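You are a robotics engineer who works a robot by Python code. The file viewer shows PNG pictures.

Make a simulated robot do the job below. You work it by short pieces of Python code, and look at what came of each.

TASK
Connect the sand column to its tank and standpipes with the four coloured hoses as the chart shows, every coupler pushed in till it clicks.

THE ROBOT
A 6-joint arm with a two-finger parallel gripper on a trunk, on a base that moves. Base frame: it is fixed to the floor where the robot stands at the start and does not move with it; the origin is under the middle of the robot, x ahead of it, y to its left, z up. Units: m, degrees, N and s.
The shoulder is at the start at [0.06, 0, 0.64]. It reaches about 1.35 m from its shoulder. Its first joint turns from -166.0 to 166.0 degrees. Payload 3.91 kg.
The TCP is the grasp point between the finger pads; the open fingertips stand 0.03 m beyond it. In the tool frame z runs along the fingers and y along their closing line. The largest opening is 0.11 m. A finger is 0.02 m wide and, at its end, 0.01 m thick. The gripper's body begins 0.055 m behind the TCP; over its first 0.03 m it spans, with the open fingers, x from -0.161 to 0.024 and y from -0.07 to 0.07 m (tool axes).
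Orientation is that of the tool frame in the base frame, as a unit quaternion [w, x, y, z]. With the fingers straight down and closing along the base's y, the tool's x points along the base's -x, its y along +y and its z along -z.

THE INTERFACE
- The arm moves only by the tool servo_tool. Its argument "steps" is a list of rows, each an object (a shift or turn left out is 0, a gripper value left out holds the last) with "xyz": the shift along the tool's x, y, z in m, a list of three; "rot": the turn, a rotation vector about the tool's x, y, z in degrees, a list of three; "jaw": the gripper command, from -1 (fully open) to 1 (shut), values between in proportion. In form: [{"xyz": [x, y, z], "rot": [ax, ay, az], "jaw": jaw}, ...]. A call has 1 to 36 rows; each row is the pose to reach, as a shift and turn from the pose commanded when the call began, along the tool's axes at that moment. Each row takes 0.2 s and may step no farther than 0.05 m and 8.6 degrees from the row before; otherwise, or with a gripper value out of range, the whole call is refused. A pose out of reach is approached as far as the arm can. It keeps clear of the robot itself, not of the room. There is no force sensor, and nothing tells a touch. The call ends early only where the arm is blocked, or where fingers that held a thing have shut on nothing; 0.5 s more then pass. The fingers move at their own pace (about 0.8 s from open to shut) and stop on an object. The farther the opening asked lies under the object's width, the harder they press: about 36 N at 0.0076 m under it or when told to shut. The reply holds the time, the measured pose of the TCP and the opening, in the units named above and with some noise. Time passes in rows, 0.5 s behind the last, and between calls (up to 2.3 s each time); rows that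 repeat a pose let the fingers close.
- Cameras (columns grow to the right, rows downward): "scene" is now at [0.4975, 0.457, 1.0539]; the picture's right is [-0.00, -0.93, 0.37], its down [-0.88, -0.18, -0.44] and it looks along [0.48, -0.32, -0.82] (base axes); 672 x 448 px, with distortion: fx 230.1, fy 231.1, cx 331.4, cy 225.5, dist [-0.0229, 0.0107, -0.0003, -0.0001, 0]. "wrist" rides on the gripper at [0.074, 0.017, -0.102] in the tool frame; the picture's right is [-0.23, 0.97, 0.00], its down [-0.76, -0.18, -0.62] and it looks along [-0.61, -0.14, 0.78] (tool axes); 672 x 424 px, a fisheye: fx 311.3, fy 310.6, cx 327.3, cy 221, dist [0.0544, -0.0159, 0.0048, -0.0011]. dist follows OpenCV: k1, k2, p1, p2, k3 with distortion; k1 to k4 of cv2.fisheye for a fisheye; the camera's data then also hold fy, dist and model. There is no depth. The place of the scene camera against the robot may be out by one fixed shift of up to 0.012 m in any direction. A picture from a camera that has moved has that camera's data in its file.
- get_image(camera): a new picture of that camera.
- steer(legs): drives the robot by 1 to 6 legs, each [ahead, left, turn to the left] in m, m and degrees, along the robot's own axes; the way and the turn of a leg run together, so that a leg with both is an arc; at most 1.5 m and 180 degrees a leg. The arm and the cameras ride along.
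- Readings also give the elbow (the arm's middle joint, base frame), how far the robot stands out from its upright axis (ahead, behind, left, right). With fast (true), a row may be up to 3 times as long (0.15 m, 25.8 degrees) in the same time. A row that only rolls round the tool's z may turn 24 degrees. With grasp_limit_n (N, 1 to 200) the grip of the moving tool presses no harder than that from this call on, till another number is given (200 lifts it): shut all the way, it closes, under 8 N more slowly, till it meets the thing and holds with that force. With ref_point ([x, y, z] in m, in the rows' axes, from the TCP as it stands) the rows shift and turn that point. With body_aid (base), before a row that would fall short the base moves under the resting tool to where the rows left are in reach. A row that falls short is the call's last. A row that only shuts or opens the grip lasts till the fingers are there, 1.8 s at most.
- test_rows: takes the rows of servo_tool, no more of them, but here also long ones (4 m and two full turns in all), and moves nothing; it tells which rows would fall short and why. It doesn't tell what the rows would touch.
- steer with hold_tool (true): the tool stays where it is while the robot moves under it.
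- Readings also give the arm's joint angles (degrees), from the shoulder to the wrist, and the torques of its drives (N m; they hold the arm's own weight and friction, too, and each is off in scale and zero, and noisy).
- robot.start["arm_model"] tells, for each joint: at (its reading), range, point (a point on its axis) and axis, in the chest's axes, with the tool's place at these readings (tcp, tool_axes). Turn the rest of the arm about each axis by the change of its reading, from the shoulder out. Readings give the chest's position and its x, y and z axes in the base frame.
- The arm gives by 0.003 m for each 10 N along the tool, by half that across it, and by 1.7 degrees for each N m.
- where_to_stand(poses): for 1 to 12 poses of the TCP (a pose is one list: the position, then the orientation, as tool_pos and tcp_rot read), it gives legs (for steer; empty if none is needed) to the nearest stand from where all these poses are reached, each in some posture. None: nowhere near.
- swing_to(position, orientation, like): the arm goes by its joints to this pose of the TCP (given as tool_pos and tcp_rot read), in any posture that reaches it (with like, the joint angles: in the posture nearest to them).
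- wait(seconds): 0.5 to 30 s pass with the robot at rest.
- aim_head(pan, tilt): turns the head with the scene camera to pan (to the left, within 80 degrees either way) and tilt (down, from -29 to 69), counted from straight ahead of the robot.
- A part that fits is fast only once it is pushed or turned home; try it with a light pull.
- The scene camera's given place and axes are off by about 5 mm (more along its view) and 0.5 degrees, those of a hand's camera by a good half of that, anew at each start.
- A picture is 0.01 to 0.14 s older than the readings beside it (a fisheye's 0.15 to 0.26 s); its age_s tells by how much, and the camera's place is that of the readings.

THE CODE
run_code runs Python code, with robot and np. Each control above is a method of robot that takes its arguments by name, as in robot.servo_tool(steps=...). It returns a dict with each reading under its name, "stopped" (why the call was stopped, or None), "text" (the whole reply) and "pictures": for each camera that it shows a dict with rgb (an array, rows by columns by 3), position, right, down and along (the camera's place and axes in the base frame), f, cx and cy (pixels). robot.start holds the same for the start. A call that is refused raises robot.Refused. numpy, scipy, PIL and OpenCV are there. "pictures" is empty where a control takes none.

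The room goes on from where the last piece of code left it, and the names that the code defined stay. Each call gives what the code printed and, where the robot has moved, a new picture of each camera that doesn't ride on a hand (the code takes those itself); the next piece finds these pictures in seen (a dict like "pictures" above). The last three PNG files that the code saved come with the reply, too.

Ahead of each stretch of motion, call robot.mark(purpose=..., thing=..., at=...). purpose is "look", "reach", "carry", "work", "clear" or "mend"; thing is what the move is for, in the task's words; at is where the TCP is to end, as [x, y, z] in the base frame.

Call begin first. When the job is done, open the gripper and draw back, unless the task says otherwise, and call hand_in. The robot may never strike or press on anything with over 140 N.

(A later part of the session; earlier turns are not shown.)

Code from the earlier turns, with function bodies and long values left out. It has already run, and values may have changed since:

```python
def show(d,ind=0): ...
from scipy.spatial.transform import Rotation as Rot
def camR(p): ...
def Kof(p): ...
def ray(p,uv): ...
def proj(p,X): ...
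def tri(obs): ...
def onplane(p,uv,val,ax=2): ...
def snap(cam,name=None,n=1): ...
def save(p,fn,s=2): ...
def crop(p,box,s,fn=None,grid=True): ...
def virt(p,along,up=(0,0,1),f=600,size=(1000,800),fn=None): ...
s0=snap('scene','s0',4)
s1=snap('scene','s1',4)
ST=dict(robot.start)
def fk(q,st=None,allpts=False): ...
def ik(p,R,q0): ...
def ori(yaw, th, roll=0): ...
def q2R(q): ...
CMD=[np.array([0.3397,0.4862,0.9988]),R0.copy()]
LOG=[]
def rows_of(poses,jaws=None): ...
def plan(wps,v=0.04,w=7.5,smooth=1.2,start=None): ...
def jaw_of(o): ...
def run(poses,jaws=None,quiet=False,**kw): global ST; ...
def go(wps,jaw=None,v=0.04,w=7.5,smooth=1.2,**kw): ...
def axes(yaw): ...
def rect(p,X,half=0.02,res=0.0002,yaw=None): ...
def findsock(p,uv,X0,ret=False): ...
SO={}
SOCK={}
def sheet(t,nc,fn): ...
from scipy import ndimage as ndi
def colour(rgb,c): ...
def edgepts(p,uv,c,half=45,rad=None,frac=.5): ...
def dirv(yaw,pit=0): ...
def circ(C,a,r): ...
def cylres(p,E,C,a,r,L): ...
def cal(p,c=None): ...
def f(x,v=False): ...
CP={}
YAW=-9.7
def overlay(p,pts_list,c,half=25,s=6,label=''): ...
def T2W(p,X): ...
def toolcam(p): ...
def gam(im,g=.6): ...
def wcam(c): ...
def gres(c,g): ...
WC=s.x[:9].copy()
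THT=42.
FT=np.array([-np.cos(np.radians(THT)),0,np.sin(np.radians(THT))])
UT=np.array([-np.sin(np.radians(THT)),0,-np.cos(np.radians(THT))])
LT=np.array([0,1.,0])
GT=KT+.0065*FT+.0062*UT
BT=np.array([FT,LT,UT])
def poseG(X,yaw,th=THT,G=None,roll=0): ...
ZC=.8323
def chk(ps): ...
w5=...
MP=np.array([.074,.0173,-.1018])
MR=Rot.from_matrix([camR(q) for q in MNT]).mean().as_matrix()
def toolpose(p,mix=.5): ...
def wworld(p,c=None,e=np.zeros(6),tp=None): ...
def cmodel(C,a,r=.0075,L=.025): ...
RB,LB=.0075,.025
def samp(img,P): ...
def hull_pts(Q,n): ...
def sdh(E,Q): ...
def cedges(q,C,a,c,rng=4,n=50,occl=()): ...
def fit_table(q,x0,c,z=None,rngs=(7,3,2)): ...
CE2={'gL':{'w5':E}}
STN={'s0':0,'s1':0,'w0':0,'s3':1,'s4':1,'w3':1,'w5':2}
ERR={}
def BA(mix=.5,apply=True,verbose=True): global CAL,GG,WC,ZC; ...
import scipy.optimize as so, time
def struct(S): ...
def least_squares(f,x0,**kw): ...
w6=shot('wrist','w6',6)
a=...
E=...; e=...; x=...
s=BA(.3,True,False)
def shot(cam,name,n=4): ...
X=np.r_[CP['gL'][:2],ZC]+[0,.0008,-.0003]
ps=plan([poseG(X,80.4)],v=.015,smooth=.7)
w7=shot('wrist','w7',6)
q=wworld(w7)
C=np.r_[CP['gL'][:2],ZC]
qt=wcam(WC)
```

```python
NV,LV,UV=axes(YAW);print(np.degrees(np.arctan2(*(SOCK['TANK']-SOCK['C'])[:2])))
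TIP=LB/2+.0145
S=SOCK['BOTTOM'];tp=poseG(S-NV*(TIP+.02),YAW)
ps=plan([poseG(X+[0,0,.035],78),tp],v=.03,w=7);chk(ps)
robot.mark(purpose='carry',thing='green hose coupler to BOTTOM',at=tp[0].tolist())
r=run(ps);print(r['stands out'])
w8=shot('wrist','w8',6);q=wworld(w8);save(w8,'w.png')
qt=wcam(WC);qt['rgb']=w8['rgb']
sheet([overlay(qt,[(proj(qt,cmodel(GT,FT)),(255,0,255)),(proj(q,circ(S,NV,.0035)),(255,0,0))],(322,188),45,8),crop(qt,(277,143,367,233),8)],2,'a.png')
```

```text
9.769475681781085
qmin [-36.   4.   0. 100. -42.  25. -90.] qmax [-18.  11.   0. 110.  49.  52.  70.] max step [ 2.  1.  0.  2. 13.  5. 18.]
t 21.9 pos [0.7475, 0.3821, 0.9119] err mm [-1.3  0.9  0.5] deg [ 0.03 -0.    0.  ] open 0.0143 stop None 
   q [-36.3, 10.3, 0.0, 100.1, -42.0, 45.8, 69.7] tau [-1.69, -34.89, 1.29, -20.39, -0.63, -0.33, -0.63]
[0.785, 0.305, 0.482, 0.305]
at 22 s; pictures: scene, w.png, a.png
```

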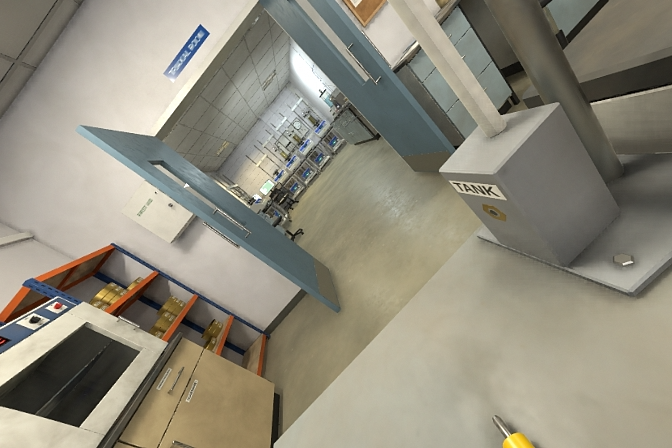

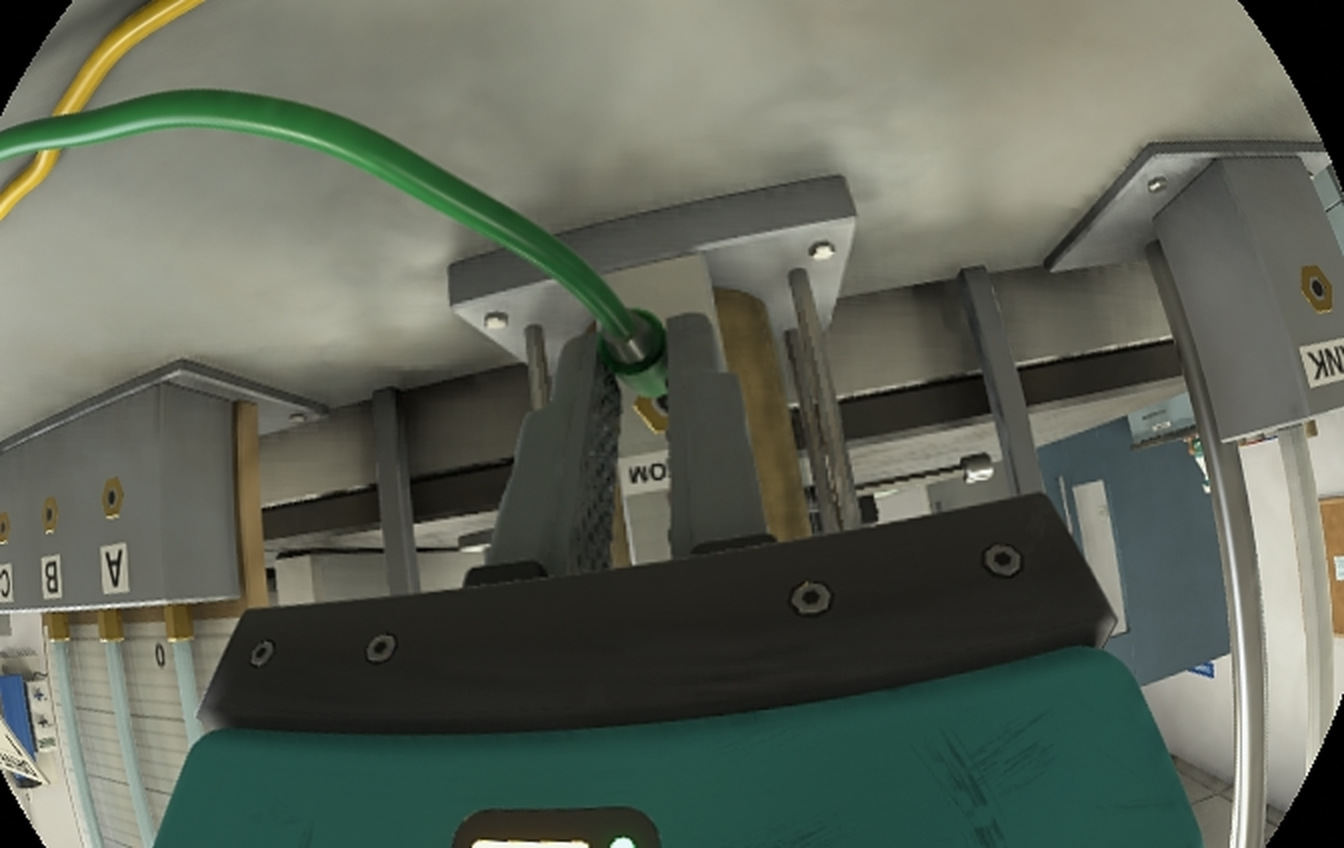

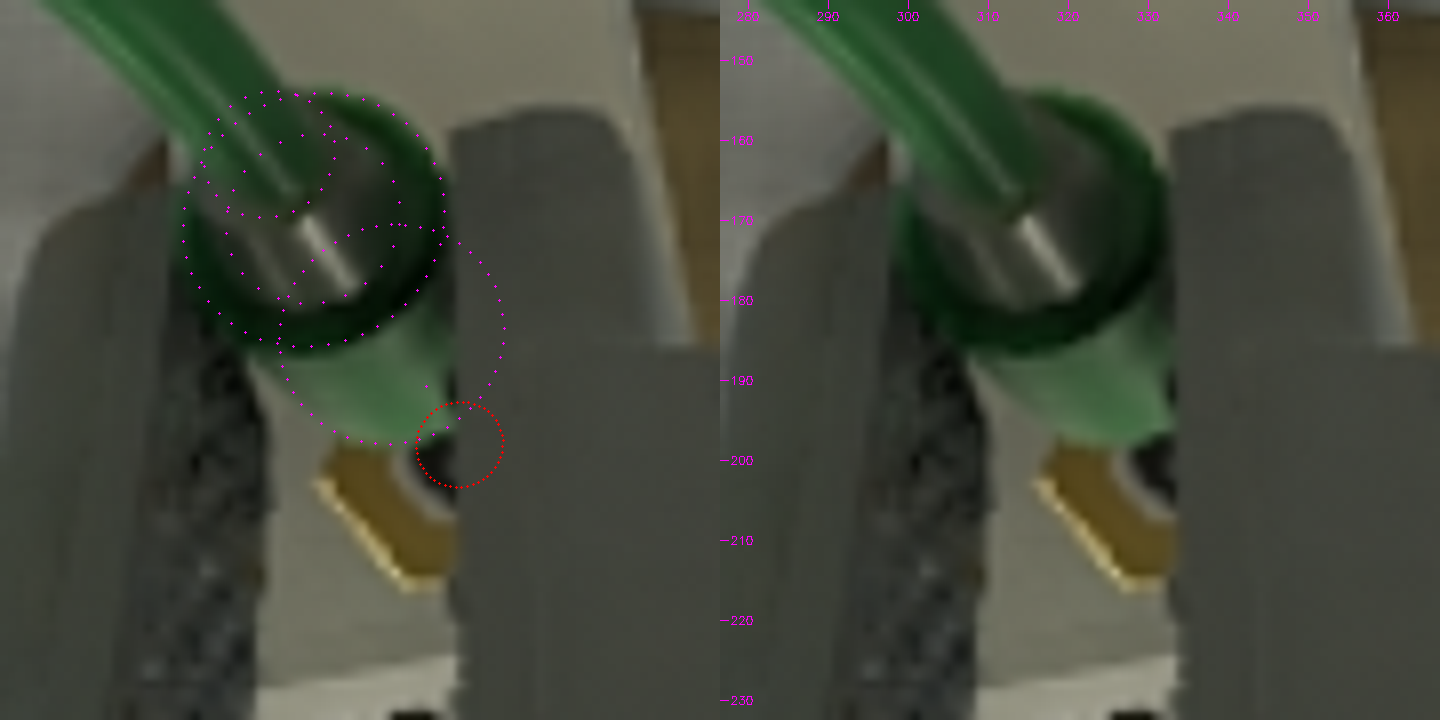

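```python
def hexd(a,b): return np.max([a*np.cos(t)+b*np.sin(t) for t in np.radians(np.arange(30,390,60))],0)
def sockfit(q,S,mask=None,free=False,dims=(9.75,5.0,3.6)):
    c=proj(q,S);ext=proj(q,circ(S,NV,.015));x0,y0=np.floor(ext.min(0)).astype(int)-3;x1,y1=np.ceil(ext.max(0)).astype(int)+3
    U=np.stack(np.meshgrid(np.arange(max(x0,0),min(x1,q['rgb'].shape[1])),np.arange(max(y0,0),min(y1,q['rgb'].shape[0]))),-1).reshape(-1,2)
    if mask is not None: U=U[mask(U)]
    d=ray(q,U);o=np.array(q['position']);Pp=o+d*(((S-o)@NV)/(d@NV))[:,None]-S;A_,B_=Pp@LV*1e3,Pp@UV*1e3;I=q['rgb'][U[:,1],U[:,0]].astype(float)
    px=np.linalg.norm(S-o)*1e3/q['f'];sg=lambda z,w:1/(1+np.exp(np.clip(z/w,-30,30)))
    def f(x,w,k):
        D=x[2:5] if len(x)>2 else dims
        a,b=A_[k]-x[0],B_[k]-x[1];h=hexd(a,b);gold=sg(h-D[0],w)-sg(h-D[1],w);hole=sg(np.hypot(a,b)-D[2],w)
        M=np.c_[np.ones(len(a)),gold,hole];return (M@np.linalg.lstsq(M,I[k],rcond=None)[0]-I[k]).ravel()
    k=np.hypot(A_,B_)<15
    x=min([np.array([a,b],float) for a in range(-3,4) for b in range(-3,4)],key=lambda x:(f(x,px*.7,k)**2).sum())
    k=np.hypot(A_-x[0],B_-x[1])<14
    s=so.least_squares(f,np.r_[x+.01,dims] if free else x+.01,args=(px*.4,k),loss='soft_l1',f_scale=8)
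    return S+(s.x[0]*LV+s.x[1]*UV)*1e-3,s.x,np.median(np.abs(s.fun))
print(sockfit(cal(s0),SOCK['MIDDLE'],free=True)[1:],sockfit(cal(s1),SOCK['BOTTOM'],free=True)[1:],sockfit(wworld(w5),SOCK['BOTTOM'],free=True)[1:])
def hpose(x): return GT+(x[0]*FT+x[1]*LT+x[2]*UT)*1e-3,dirv(x[3],x[4])@BT
def inhand(p,c,x0=np.zeros(5),fs=1.2):
    qt=wcam(WC);qt['rgb']=p['rgb'];x=np.array(x0,float);f=p['rgb'].astype(float)
    for rng in (4,2,2):
        C,a=hpose(x);E=cedges(qt,C,a,c,rng,80);E=E[E[:,0]<330.5]
        E=E[(E[:,0]>310.5)|(E[:,1]<176)]
        Rr=proj(qt,circ(C-a*LB/2,a,RB));Pp,N=hull_pts(Rr,50);k=(N@np.array([.4,.92])>.8)&(Pp[:,0]<329);t=np.arange(-rng-1,rng+1.01,.1);E2=[]
        for p_,n_ in zip(Pp[k],N[k]):
            g=np.gradient(ndi.gaussian_filter1d(samp(f.sum(2),p_+t[:,None]*n_),5));E2.append(p_+n_*t[g.argmax()])
        E2=np.array(E2)
        def res(y):
            C,a=hpose(y)
            return np.r_[cylres(qt,E,C,a,RB+.0001,LB),.5*sdh(E2,proj(qt,circ(C-a*LB/2,a,RB))),(y-x0)/[fs,.4,3,.5,6]]
        s=so.least_squares(res,x+.01,loss='soft_l1',f_scale=.5);x=s.x
    return x,np.vstack([E,E2]),np.median(np.abs(s.fun))
def handmask(h):
    qt=wcam(WC);C,a=hpose(h);Q=proj(qt,cmodel(C,a))
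    return lambda U:(sdh(U,Q)>1.5)&(U[:,0]<330.5)&(U[:,0]>312.5)
def hexpts(S): 
    t=np.radians(np.arange(0,361,60));V=np.c_[np.cos(t),np.sin(t)]*.00975/.866;V=np.vstack([np.linspace(V[i],V[i+1],8) for i in range(6)]);return np.vstack([S+V[:,:1]*LV+V[:,1:]*UV,circ(S,NV,.0036)[::2]])
def measure(p,c,sock,h0=np.zeros(5),fn='a.png'):
    h,E,e=inhand(p,c,h0);q=wworld(p,tp=p['cmd']);Sm,x,e2=sockfit(q,SOCK[sock],handmask(h));C,a=hpose(h)
    print('in hand f,l,u,yaw,pitch',h.round(2),round(e,2),'| socket offset l,u',x.round(2),round(e2,1))
    qt=wcam(WC);qt['rgb']=p['rgb']
    sheet([overlay(qt,[(proj(qt,cmodel(C,a)),(255,0,255)),(E,(255,255,0)),(proj(q,hexpts(Sm)),(255,0,0))],(322,190),45,8),crop(qt,(277,145,367,235),8)],2,fn)
    return h,Sm
print(inhand(w7,'g')[0])
h,Sm=measure(w8,'g','BOTTOM')
q=wworld(w8,tp=w8['cmd']);SO['BOTTOM']['w8']=proj(q,Sm)
for k in('TANK','A','B'):
    a=sockfit(q,SOCK[k]);print(k,a[1:]);SO[k]['w8']=proj(q,a[0])
s8=shot('scene','s8');a=sockfit(cal(s8),SOCK['TANK']);print(a[1:]);SO['TANK']['s8']=proj(cal(s8),a[0]);STN['w8']=STN['s8']=4
s=BA(.3)
```

```text
(array([-0.6796,  0.571 ,  9.6023,  5.2413,  3.2987]), np.float64(5.538171351608938)) (array([-0.5968,  0.5497,  9.7015,  5.3246,  3.3071]), np.float64(4.719944132712072)) (array([ 1.7337, -0.7418,  9.883 ,  4.8133,  3.5388]), np.float64(2.861202705856279))
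[-0.1925 -0.1589  0.0403  0.1012  1.1115]
in hand f,l,u,yaw,pitch [ 0.02  0.07  0.18  0.09 -0.75] 0.18 | socket offset l,u [-0.77 -0.18] 6.1
TANK (array([-2.8025,  0.5387]), np.float64(2.8016361065317454))
A (array([3.3787, 0.2718]), np.float64(3.3487723320344998))
B (array([4.3136, 0.4455]), np.float64(3.403306110905177))
(array([ 1.3011, -0.7491]), np.float64(3.649300350026408))
gL w5 0.14; gL s0 0.26; gL s1 0.17; gL s4 0.1; gL w6 0.2; bL s0 0.14; bL s4 0.11; bL w5 0.16; bL w6 0.11; rL s0 0.18; rL w0 0.16; rL w5 0.23; rL w6 0.14; 
cost 41.82413546663173 wc [ 1.892   3.8627  1.0764 -0.1569 -0.158  -0.0835 -0.3428 -0.5825  0.3242] 
 sd [0.3943 0.2241 0.6765 0.1504 0.1592 0.0398 0.1989 0.9325 0.766 ] 
g [ 24.0986  45.0302  24.5976 -64.0033  23.4488  53.9822 -55.5455   9.3116  55.4687  29.7557 -42.5095 -27.2361 -42.7664 -27.0272   8.9517] 
zrl [826.9      7.6259  25.6292] [0.6314 0.0662 0.6088] 
C [[693.5766 348.7274  80.447 ]
 [638.8059 531.7401  80.836 ]
 [481.0055 532.0479  82.4828]] 
err [[-0.22  0.4  -0.34 -0.03  0.04  0.05]
 [ 0.1  -0.04 -0.59  0.08  0.07  0.04]
 [ 0.34 -0.3   0.29  0.02 -0.06 -0.04]
 [-0.07 -0.18  0.7   0.04  0.06  0.02]
 [-0.14  0.12 -0.07 -0.01 -0.01 -0.04]]
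BOTTOM [814.  369.8 888.7] [0.6 0.5 0.6]
MIDDLE [814.  369.9 959.1] [0.6 0.5 0.6]
TOP [ 814.   369.8 1029.2] [0.6 0.5 0.7]
INLET [ 814.   369.8 1109.3] [0.6 0.5 0.8]
TANK [859.5 637.5 888.6] [0.9 1.  0.8]
A [766.2  89.  879.7] [0.8 1.  0.8]
B [753.6  15.2 879.7] [0.9 1.2 0.8]
C [741.1 -58.5 879.7] [1.  1.4 0.8]
at 22 s; pictures: a.png
```

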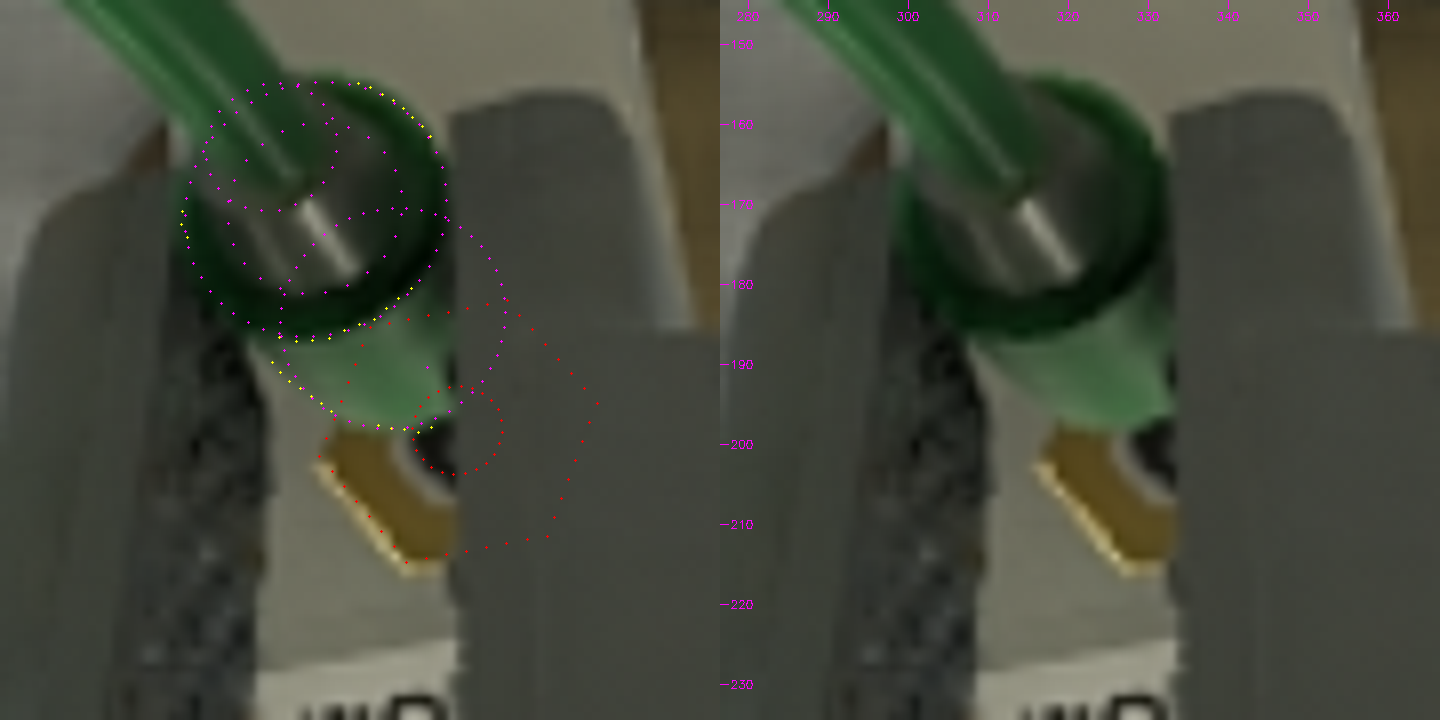

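```python
def tippose(S,h,d,pit=None):
    # d: depth of the pin's tip in the socket (negative: in front)
    C,a=hpose(h);return poseG(S+NV*d,YAW-h[3],THT-(h[4] if pit is None else pit),G=C+a*TIP)
def force(r,r0):
    p,R,pts=fk(r['joint angles'],r,True);J=[]
    for i in (0,1,3,4,5):
        qq=np.array(r['joint angles'],float);qq[i]+=.1;p2,R2=fk(qq,r);J.append((p2+R2@GT-p-R@GT)/np.radians(.1))
    dt=(np.array(r['joint torques'])-np.array(r0['joint torques']))[[0,1,3,4,5]];w=1/np.array([1,1,1,.2,.2])
    return (np.linalg.lstsq(np.array(J)*w[:,None],dt*w,rcond=None)[0]@np.array([NV,LV,UV]).T).round(1)
def lag(): return ((np.array(ST['tool_pos'])-CMD[0])@np.array([NV,LV,UV]).T*1e3).round(1)
h,Sm=measure(w8,'g','BOTTOM');Sm=Sm+UV*.0003;h[4]*=.5;r0=ST
robot.mark(purpose='work',thing='green hose coupler into BOTTOM',at=tippose(Sm,h,.0145)[0].tolist())
r=go([tippose(Sm,h,-.006),tippose(Sm,h,.007)],v=.005,smooth=.6);print(lag(),force(r,r0))
w9=shot('wrist','w9',6);measure(w9,'g','BOTTOM',h)
```

```text
in hand f,l,u,yaw,pitch [-0.01  0.08  0.26  0.07 -0.66] 0.18 | socket offset l,u [-0.61 -0.18] 6.3
t 23.9 pos [0.7721, 0.3755, 0.9122] err mm [-3.1 -0.3  0.9] deg [-0.02 -0.03  0.29] open 0.0143 stop None 
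   q [-34.7, 11.8, 0.0, 98.2, -41.7, 45.0, 68.0] tau [1.22, -34.59, 1.26, -20.43, -0.93, -0.49, -0.62]
[-3.  -0.8  0.9] [ 3.6 -0.6 -0.4]
in hand f,l,u,yaw,pitch [-0.28 -0.09  0.67 -0.51  0.95] 0.22 | socket offset l,u [0.75 0.22] 6.0
at 24 s; pictures: scene, a.png
```

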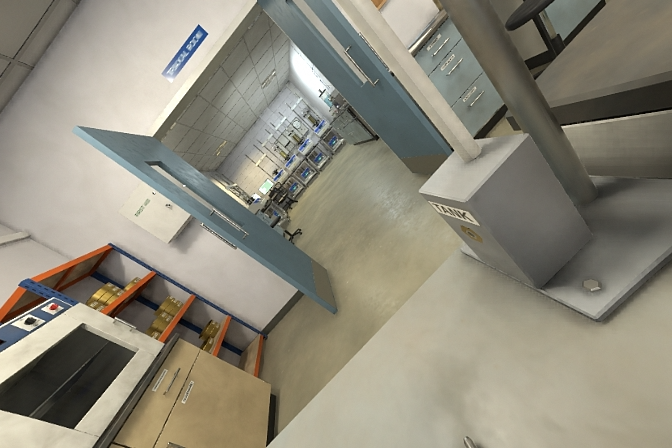

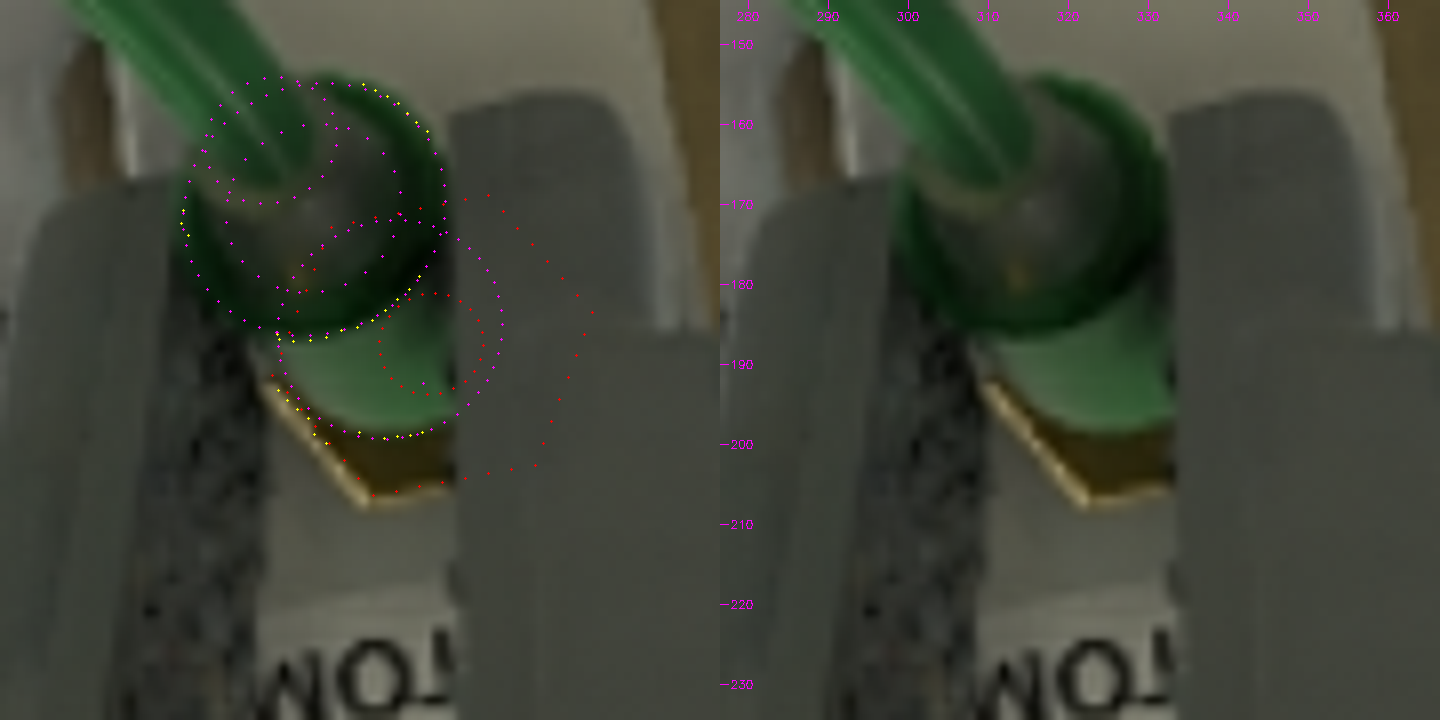

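```python
r=go([tippose(Sm-UV*.0006,h,.018)],v=.004,smooth=.5);print(lag(),force(r,r0))
w10=shot('wrist','w10',6);measure(w10,'g','BOTTOM',h)
def depth_vis(p,socks,h):
    # where the hand really is, from other sockets in the picture
    q=wworld(p,tp=(p['tp'],p['tR']));uv={k:proj(q,sockfit(q,SOCK[k])[0]) for k in socks}
    def f(e): 
        qq=wworld(p,e=e,tp=(p['tp'],p['tR']));return np.r_[np.ravel([proj(qq,SOCK[k])-uv[k] for k in socks])/.2,e/[2,2,2,.15,.15,.15]]
    e=so.least_squares(f,np.zeros(6)+.01).x;C,a=hpose(h)
    return e.round(2),((p['tp']+e[:3]*1e-3+p['tR']@(C+a*TIP)-SOCK['BOTTOM'])@NV*1e3).round(1)
for p in (w8,w9,w10): print(depth_vis(p,['A','B'],h))
```

```text
t 25.1 pos [0.7816, 0.3749, 0.9121] err mm [-4.4  0.9  1.4] deg [0.05 0.32 0.18] open 0.0143 stop None 
   q [-34.1, 12.5, 0.0, 97.2, -40.9, 44.9, 66.9] tau [3.81, -34.11, 1.7, -21.27, -1.83, -0.83, -0.47]
[-4.5  0.2  1.4] [ 9.4 -1.1  0.2]
in hand f,l,u,yaw,pitch [-0.78  0.05  1.69 -0.25  4.62] 0.26 | socket offset l,u [-0.93  3.14] 3.5
(array([-0.25, -0.33,  0.03,  0.01, -0.  ,  0.  ]), np.float64(-21.6))
(array([-1.06,  0.45,  0.25, -0.05,  0.01, -0.08]), np.float64(2.9))
(array([-1.3 , -0.32,  0.46, -0.03,  0.01, -0.04]), np.float64(12.1))
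at 25 s; pictures: scene, a.png
```

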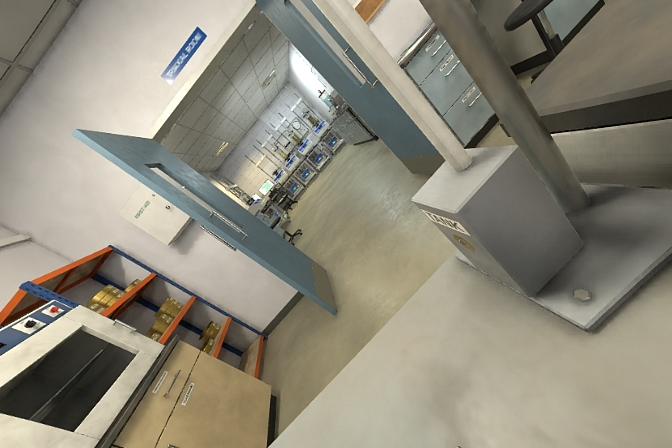

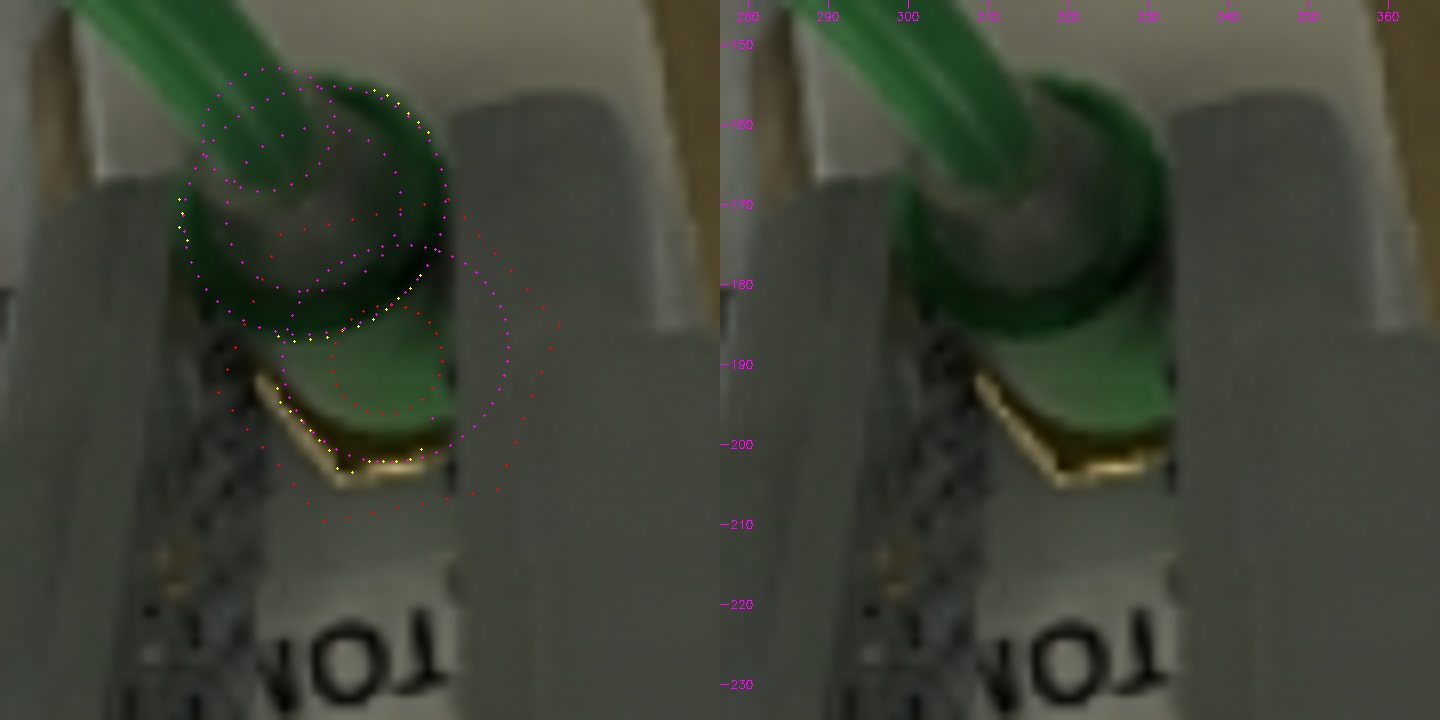

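```python
r=go([tippose(Sm-UV*.0014,h,.0215)],v=.004,smooth=.3);print(lag(),force(r,r0))
w11=shot('wrist','w11',6);print(depth_vis(w11,['A','B'],h))
sheet([crop(p,(287,145,357,235),7) for p in (w9,w10,w11)],3,'a.png')
```

```text
t 25.8 pos [0.7826, 0.3744, 0.913] err mm [-6.9  1.   3.1] deg [-0.02  0.59 -0.22] open 0.0143 stop None 
   q [-34.1, 12.8, 0.0, 96.8, -40.6, 45.4, 66.8] tau [7.2, -30.58, 1.18, -23.93, -2.8, -2.17, -0.64]
[-6.9 -0.1  3.1] [20.4  1.8 -0.9]
(array([ 0.53,  0.26, -0.86, -0.1 ,  0.02,  0.07]), np.float64(14.8))
at 26 s; pictures: scene, a.png
```

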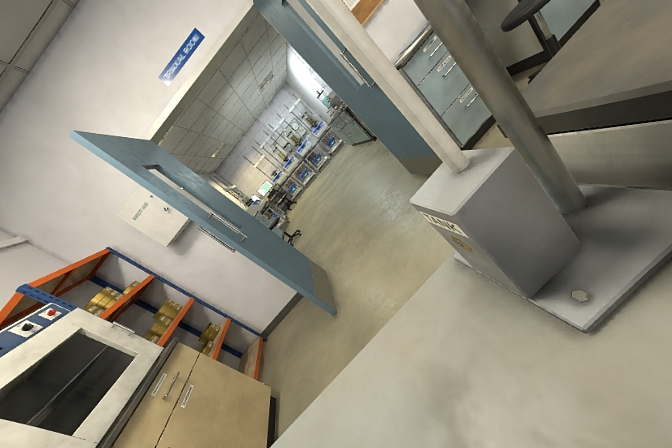

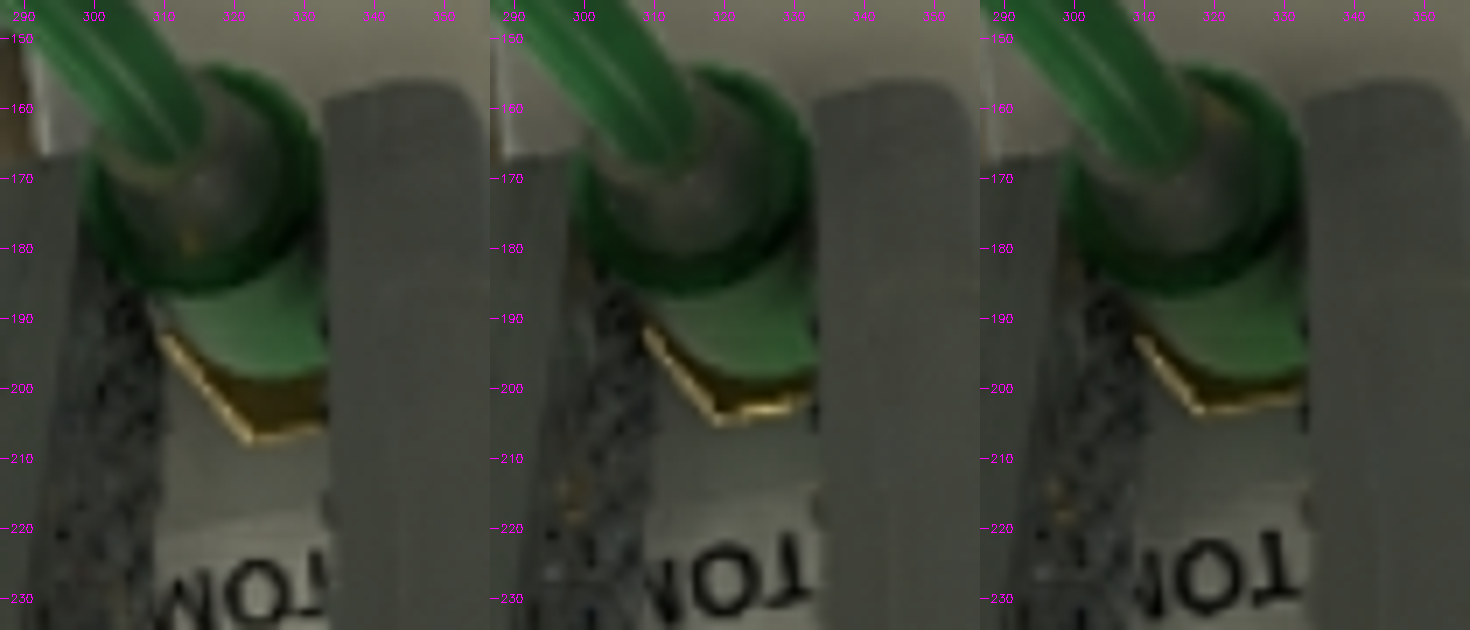

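```python
r=go([tippose(Sm+UV*.0002,h,.0128)],v=.004,smooth=.3);print(lag(),force(r,r0))
w12=shot('wrist','w12',6);print(depth_vis(w12,['A','B'],h))
sheet([crop(p,(287,145,357,235),7) for p in (w10,w11,w12)],3,'a.png')
```

```text
t 26.7 pos [0.7822, 0.3743, 0.9126] err mm [ 1.3 -0.5  1.1] deg [-0.15 -0.02 -0.  ] open 0.0143 stop None 
   q [-34.3, 12.5, 0.0, 97.3, -41.7, 44.9, 67.7] tau [-2.51, -37.02, 1.04, -18.95, -0.11, 0.24, -0.61]
[ 1.4 -0.3  1.1] [-5.1 -1.6  0.6]
(array([-0.21,  0.61, -0.66, -0.04,  0.01, -0.03]), np.float64(13.9))
at 27 s; pictures: scene, a.png
```

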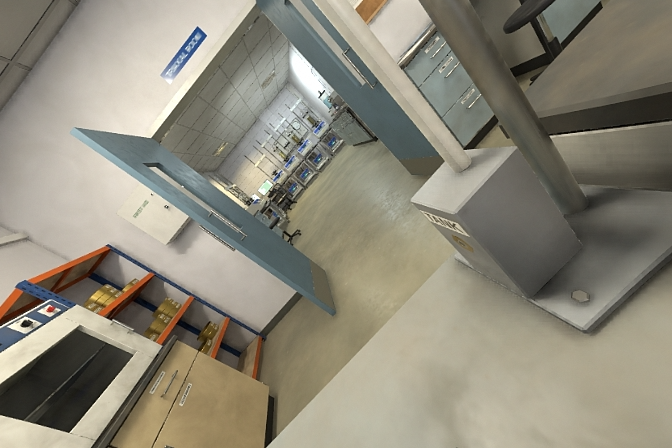

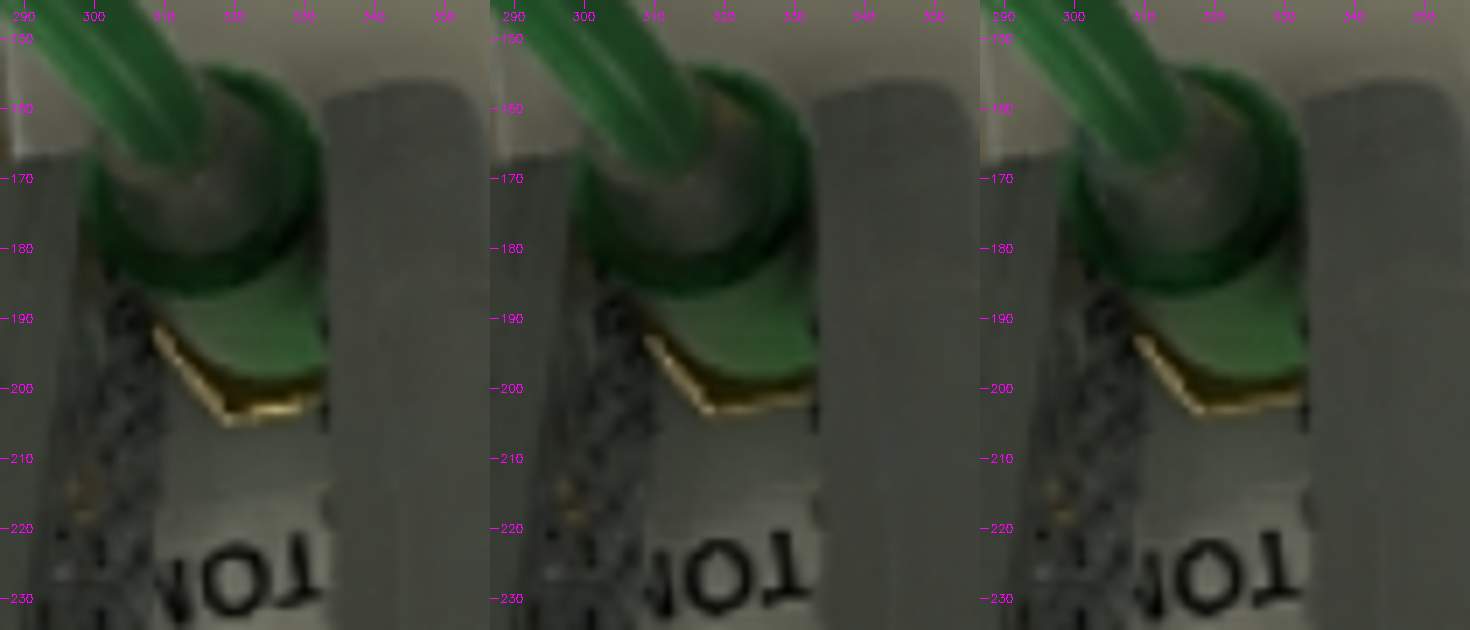

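```python
r=go([tippose(Sm,h,.0112)],v=.004,smooth=.2);print(lag(),force(r,r0))
w13=shot('wrist','w13',6);print(depth_vis(w13,['A','B'],h))
sheet([crop(p,(287,145,357,235),7) for p in (w11,w12,w13)],3,'a.png');save(w13,'w.png')
```

```text
t 27.1 pos [0.781, 0.3741, 0.9128] err mm [ 1.7 -1.   1.5] deg [-0.12 -0.39  0.14] open 0.0143 stop None 
   q [-34.4, 12.4, 0.0, 97.5, -42.2, 44.7, 68.1] tau [-6.27, -39.14, 1.81, -17.27, 0.82, 0.24, -0.65]
[ 1.8 -0.7  1.5] [-12.3  -0.1   1.2]
(array([ 0.61,  0.89, -0.68,  0.03, -0.  , -0.03]), np.float64(13.7))
at 27 s; pictures: scene, a.png, w.png
```

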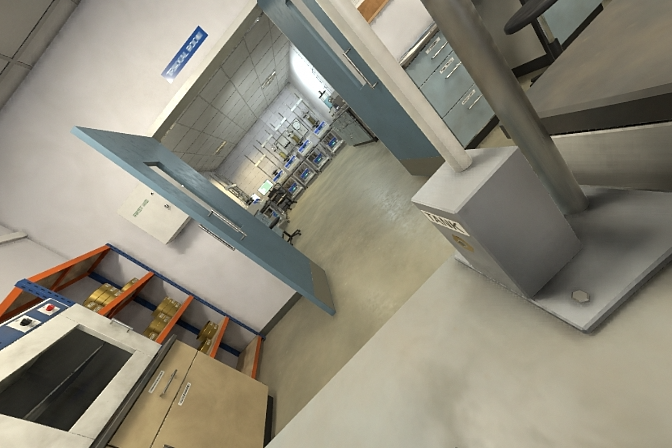

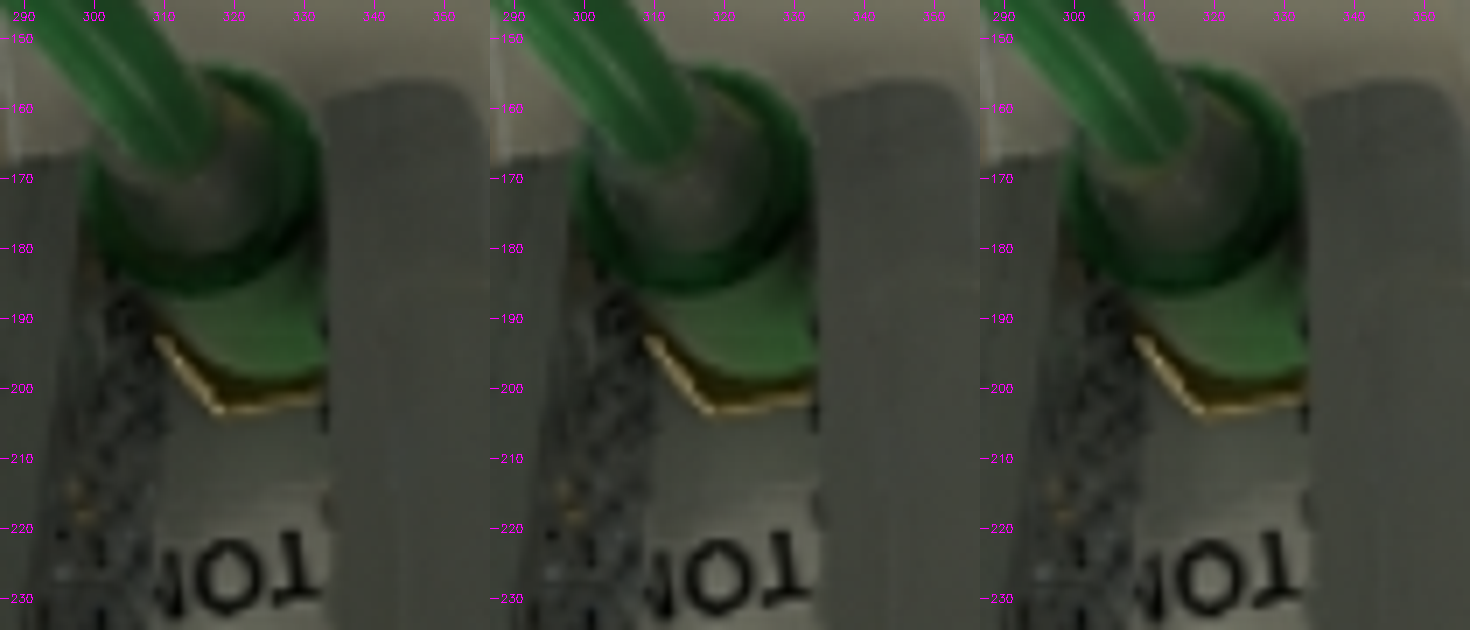

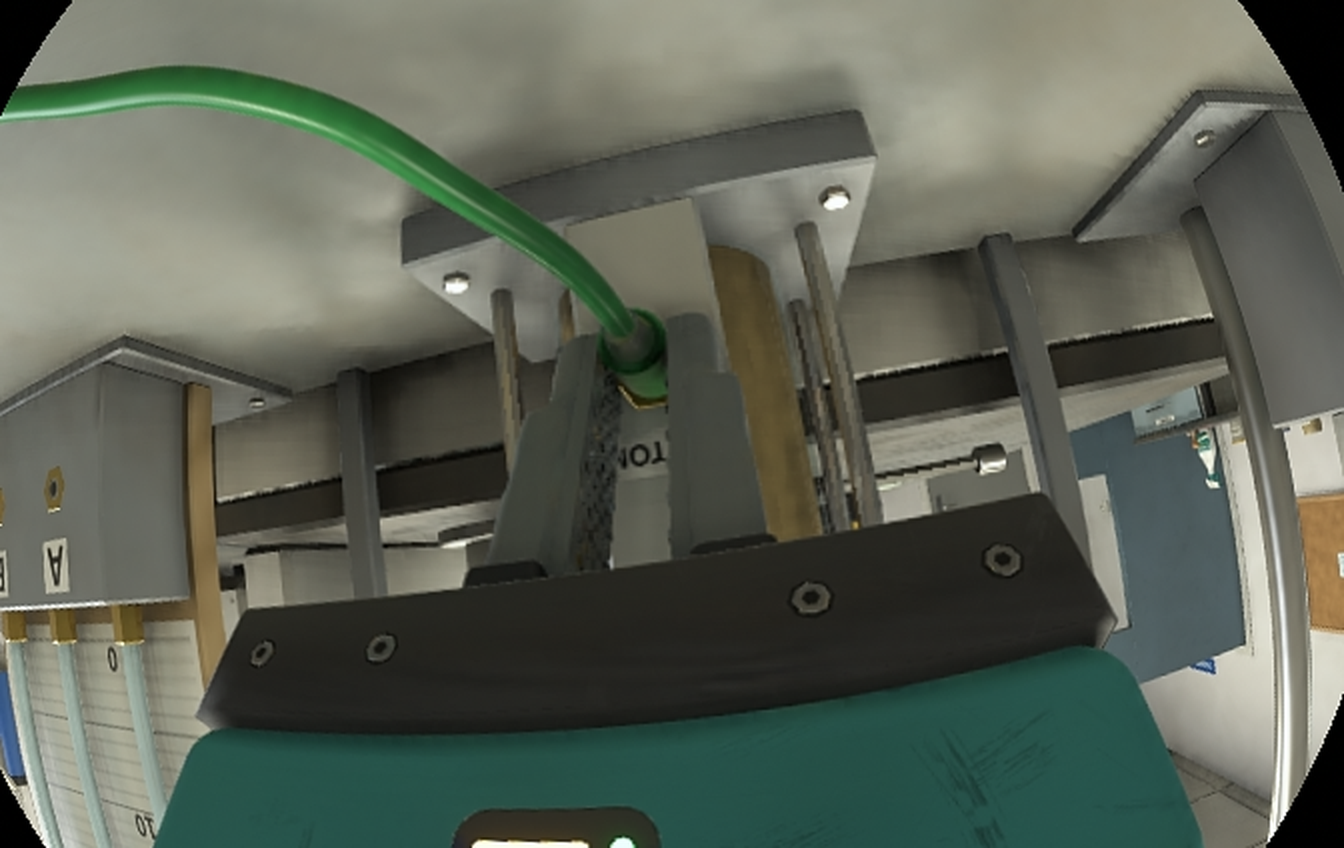

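```python
BN=np.array([NV,LV,UV])
HEAD=[80,15]
BOX={'column':([.738,.44,0],[.87,.565,1.14]),'colbase':([.725,.44,0],[.87,.565,.84]),'abc':([.738,.02,0],[.83,.265,.925]),'board':([.755,.02,0],[.83,.275,1.47]),'tank':([.738,.74,0],[.85,.81,.935]),'pipe':([.755,.75,0],[.85,.80,1.4]),'shelf':([.71,.69,1.33],[.88,.86,1.6]),'chart':([.86,.28,0],[.9,.72,1.5]),'sampler':([.468,-.157,0],[.532,-.09,1.05]),'samplate':([.448,-.185,0],[.55,-.07,.83])}
def handpts(head):
    S=[]
    for x in(-.01,.01):
        for y in(-.022,.022):
            for z in(.03,0,-.03):S.append([x,y,z,0])
    for x in(-.024,.024):
        for y in(-.056,0,.056):
            for z in(-.055,-.085):S.append([x,y,z,0])
    for x in(-.033,.033):
        for y in(-.06,0,.06):
            for z in(-.09,-.135):S.append([x,y,z,0])
    S.append([.08,.02,-.108,.025]);S.append([-.085,0,-.13,.028]);S+=[[0,0,z,.055] for z in(-.16,-.205)]
    pn,tl=np.radians(head);rad=np.array([0,np.sin(pn),np.cos(pn)]);ex=np.array([1.,0,0]);a=rad*np.cos(tl)+ex*np.sin(tl);u=rad*np.sin(tl)-ex*np.cos(tl);sd=np.cross(a,u)
    for A_ in(.03,.06,.09):
        for U_ in(-.02,.04):
            for S_ in(-.034,.034):S.append(np.r_[np.array([-.085,0,-.13])+A_*a+U_*u+S_*sd,0])
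    return np.array(S)
def chk(ps,head=None):
    q=np.array(ST['joint angles']);Q=[q];H=handpts(head or HEAD);best={}
    for i,(p,R) in enumerate(ps):
        q,e=ik(p,R,q);Q.append(q);pts=fk(q,None,True)[2]
        W=np.vstack([np.c_[H[:,:3]@R.T+p,H[:,3]],np.c_[np.linspace(pts[4],pts[5],10),np.full(10,.055)]]);B=W[:,:3]@BN.T
        D={k:np.linalg.norm(np.maximum(0,np.maximum(np.array(lo)-B,B-np.array(hi))),axis=1) for k,(lo,hi) in BOX.items()}
        D['card']=np.linalg.norm(np.maximum(0,np.c_[(.666+.537*(B[:,2]-.82)-B[:,0])*.88,B[:,1]+.085,B[:,2]-1.09]),axis=1);D['bench']=B[:,2]-.8193
        for k,d in D.items():
            d=d-W[:,3]
            if d.min()<best.get(k,(9,))[0]:best[k]=(round(float(d.min()),4),i,int(d.argmin()))
    Q=np.array(Q);print('n',len(ps),'qmin',Q.min(0).round(),'qmax',Q.max(0).round(),'max step',np.abs(np.diff(Q,axis=0)).max(0).round());print('  clear',{k:v for k,v in best.items() if v[0]<.05})
    return min(v[0] for k,v in best.items())
def B2W(n,l,z): return n*NV+l*LV+z*UV
def Gnow(): return CMD[0]+CMD[1]@GT
G=Gnow();tp=poseG(B2W(.60,.08,.94),-100)
ps=plan([poseG(G-NV*.05+UV*.055,YAW),tp],v=.04,w=7.5);m=chk(ps)
if m>0:
    robot.mark(purpose='clear',thing='green hose coupler in BOTTOM',at=poseG(G-NV*.05+UV*.055,YAW)[0].tolist())
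    run([tuple(CMD)],[jaw_of(.028)],quiet=True)
    robot.mark(purpose='reach',thing='green hose, other coupler',at=tp[0].tolist())
    r=run(ps);w14=shot('wrist','w14',6);save(w14,'w.png')
```

```text
n 17 qmin [-37.   0.   0.  98. -44.  45.  67.] qmax [-13.  12.   0. 107. -38.  92. 118.] max step [3. 2. 0. 1. 1. 4. 5.]
  clear {'column': (0.0111, 0, 3), 'board': (0.0483, 10, 51)}
t 32.4 pos [0.6085, -0.0027, 0.9626] err mm [ 0.3  0.7 -0.2] deg [0.25 0.15 0.03] open 0.0285 stop None 
   q [-12.9, 0.1, 0.0, 106.8, -37.9, 91.8, 118.1] tau [-1.25, -22.94, 0.96, -19.52, -0.91, 0.56, -0.5]
at 32 s; pictures: scene, w.png
```

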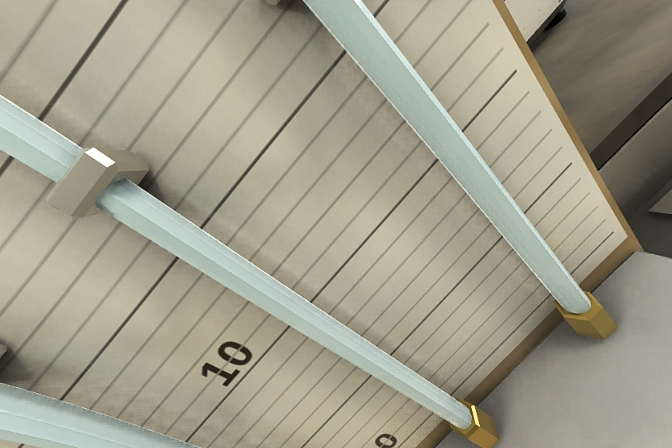

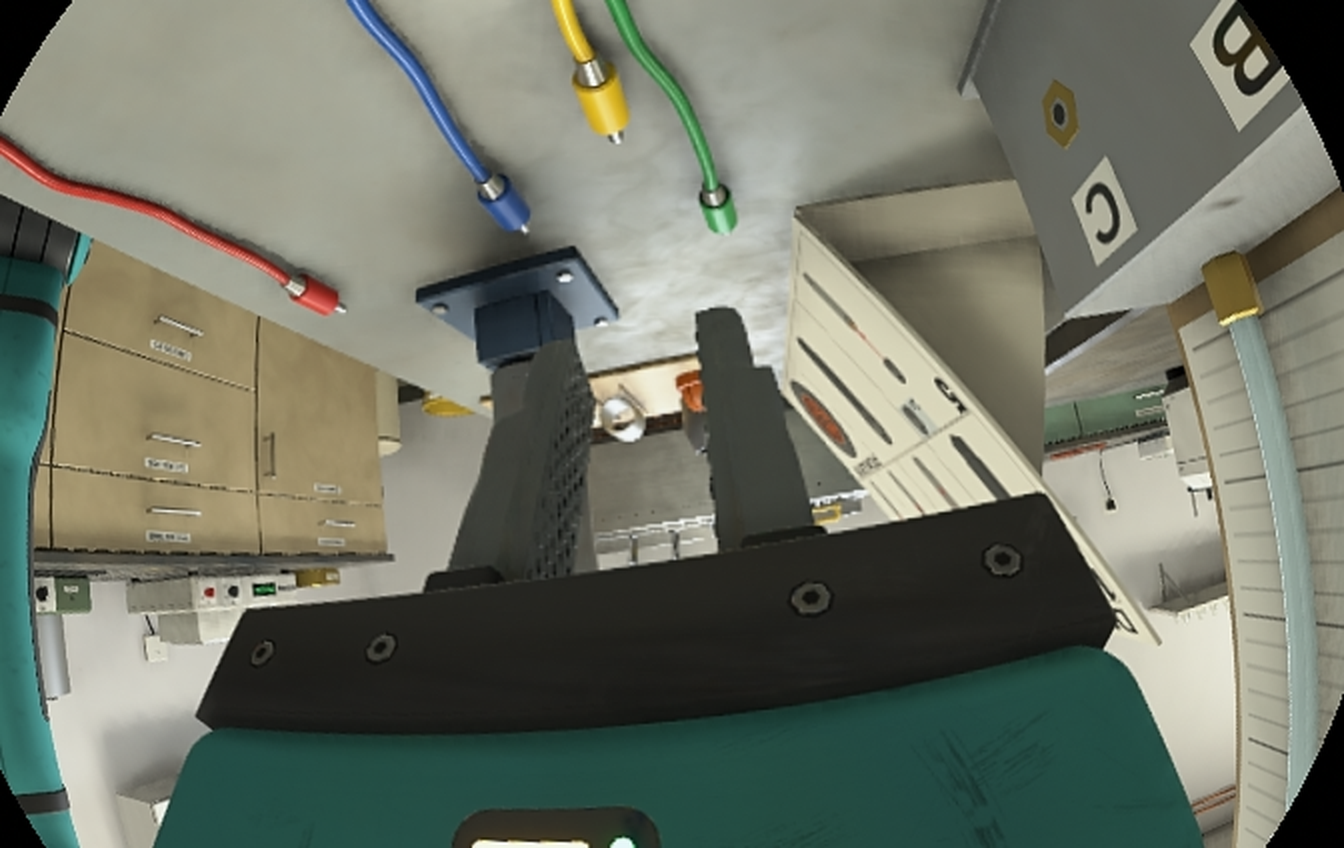

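```python
def toolpose(p,mix=.3):
    Rc=Rot.from_matrix(camR(p)).as_matrix()@MR.T;pc=np.array(p['position'])-Rc@MP
    if 'cmd' in p and not p.get('load'):
        return pc*.3+p['tp']*.4+p['cmd'][0]*.3,Rot.from_matrix([Rc,p['tR'],p['cmd'][1]]).mean(weights=[.3,.3,.4]).as_matrix()
    return pc*mix+p['tp']*(1-mix),Rot.from_matrix([Rc,p['tR']]).mean(weights=[mix+1e-9,1-mix+1e-9]).as_matrix()
q=wworld(w14);tiles=[]
for k,uv in [('gR',(718,212)),('yR',(602,103)),('bR',(506,205)),('rR',(318,297))]:
    x,E,e=fit_table(q,np.r_[onplane(q,np.array(uv)/2,ZC)[:2],-100],k[0],rngs=(3,2,2));CP[k]=x;C=np.r_[x[:2],ZC];print(k,x,e,BN@C)
    tiles.append(overlay(q,[(proj(q,cmodel(C,dirv(x[2]))),(255,0,255)),(E,(255,255,0))],proj(q,C),28,6,k))
sheet(tiles,4,'a.png')
a=sockfit(q,SOCK['C']);print(a);SO['C']['w14']=proj(q,a[0])
print('card',BN@onplane(q,(397.5,104),.8195),'plate',BN@onplane(q,(286,123),.8195),BN@onplane(q,(208,145),.8195))
X=np.r_[CP['gR'][:2],ZC]
chk(plan([poseG(X+[0,0,.03],CP['gR'][2]),poseG(X,CP['gR'][2])]))
s=BA(.3,True,False);print(s.cost,ZC,{k:(BN@v).round(4) for k,v in SOCK.items()})
```

```text
gR [  0.6112  -0.1581 -95.4725] 0.15486162451796304 [ 0.6291 -0.0528  0.8269]
yR [   0.594    -0.0546 -100.672 ] 0.17424866475761291 [0.5947 0.0463 0.8269]
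bR [   0.528    -0.0937 -100.1647] 0.13311627145381522 [ 0.5362 -0.0034  0.8269]
rR [  0.3983  -0.0971 -98.9215] 0.15111619930047482 [ 0.409  -0.0286  0.8269]
(array([ 0.7409, -0.0593,  0.8784]), array([-0.8359, -1.3128]), np.float64(1.8685121771529793))
card [ 0.671  -0.0805  0.8195] plate [ 0.5485 -0.0708  0.8195] [ 0.4506 -0.0723  0.8195]
n 8 qmin [-13.  -0.   0. 107. -45.  72. 113.] qmax [  0.   2.   0. 117. -38.  92. 118.] max step [3. 1. 0. 2. 1. 4. 2.]
  clear {'abc': (0.0473, 7, 49), 'board': (0.0326, 4, 50), 'card': (0.032, 7, 3), 'bench': (0.0014, 7, 6)}
42.91754979938521 0.8268510068434209 {'BOTTOM': array([0.7399, 0.5016, 0.8886]), 'MIDDLE': array([0.7399, 0.5016, 0.959 ]), 'TOP': array([0.7399, 0.5015, 1.0291]), 'INLET': array([0.7399, 0.5015, 1.1092]), 'TANK': array([0.7399, 0.773 , 0.8885]), 'A': array([0.74  , 0.2168, 0.8795]), 'B': array([0.7399, 0.142 , 0.8795]), 'C': array([0.74  , 0.0673, 0.8795])}
at 32 s; pictures: a.png
```

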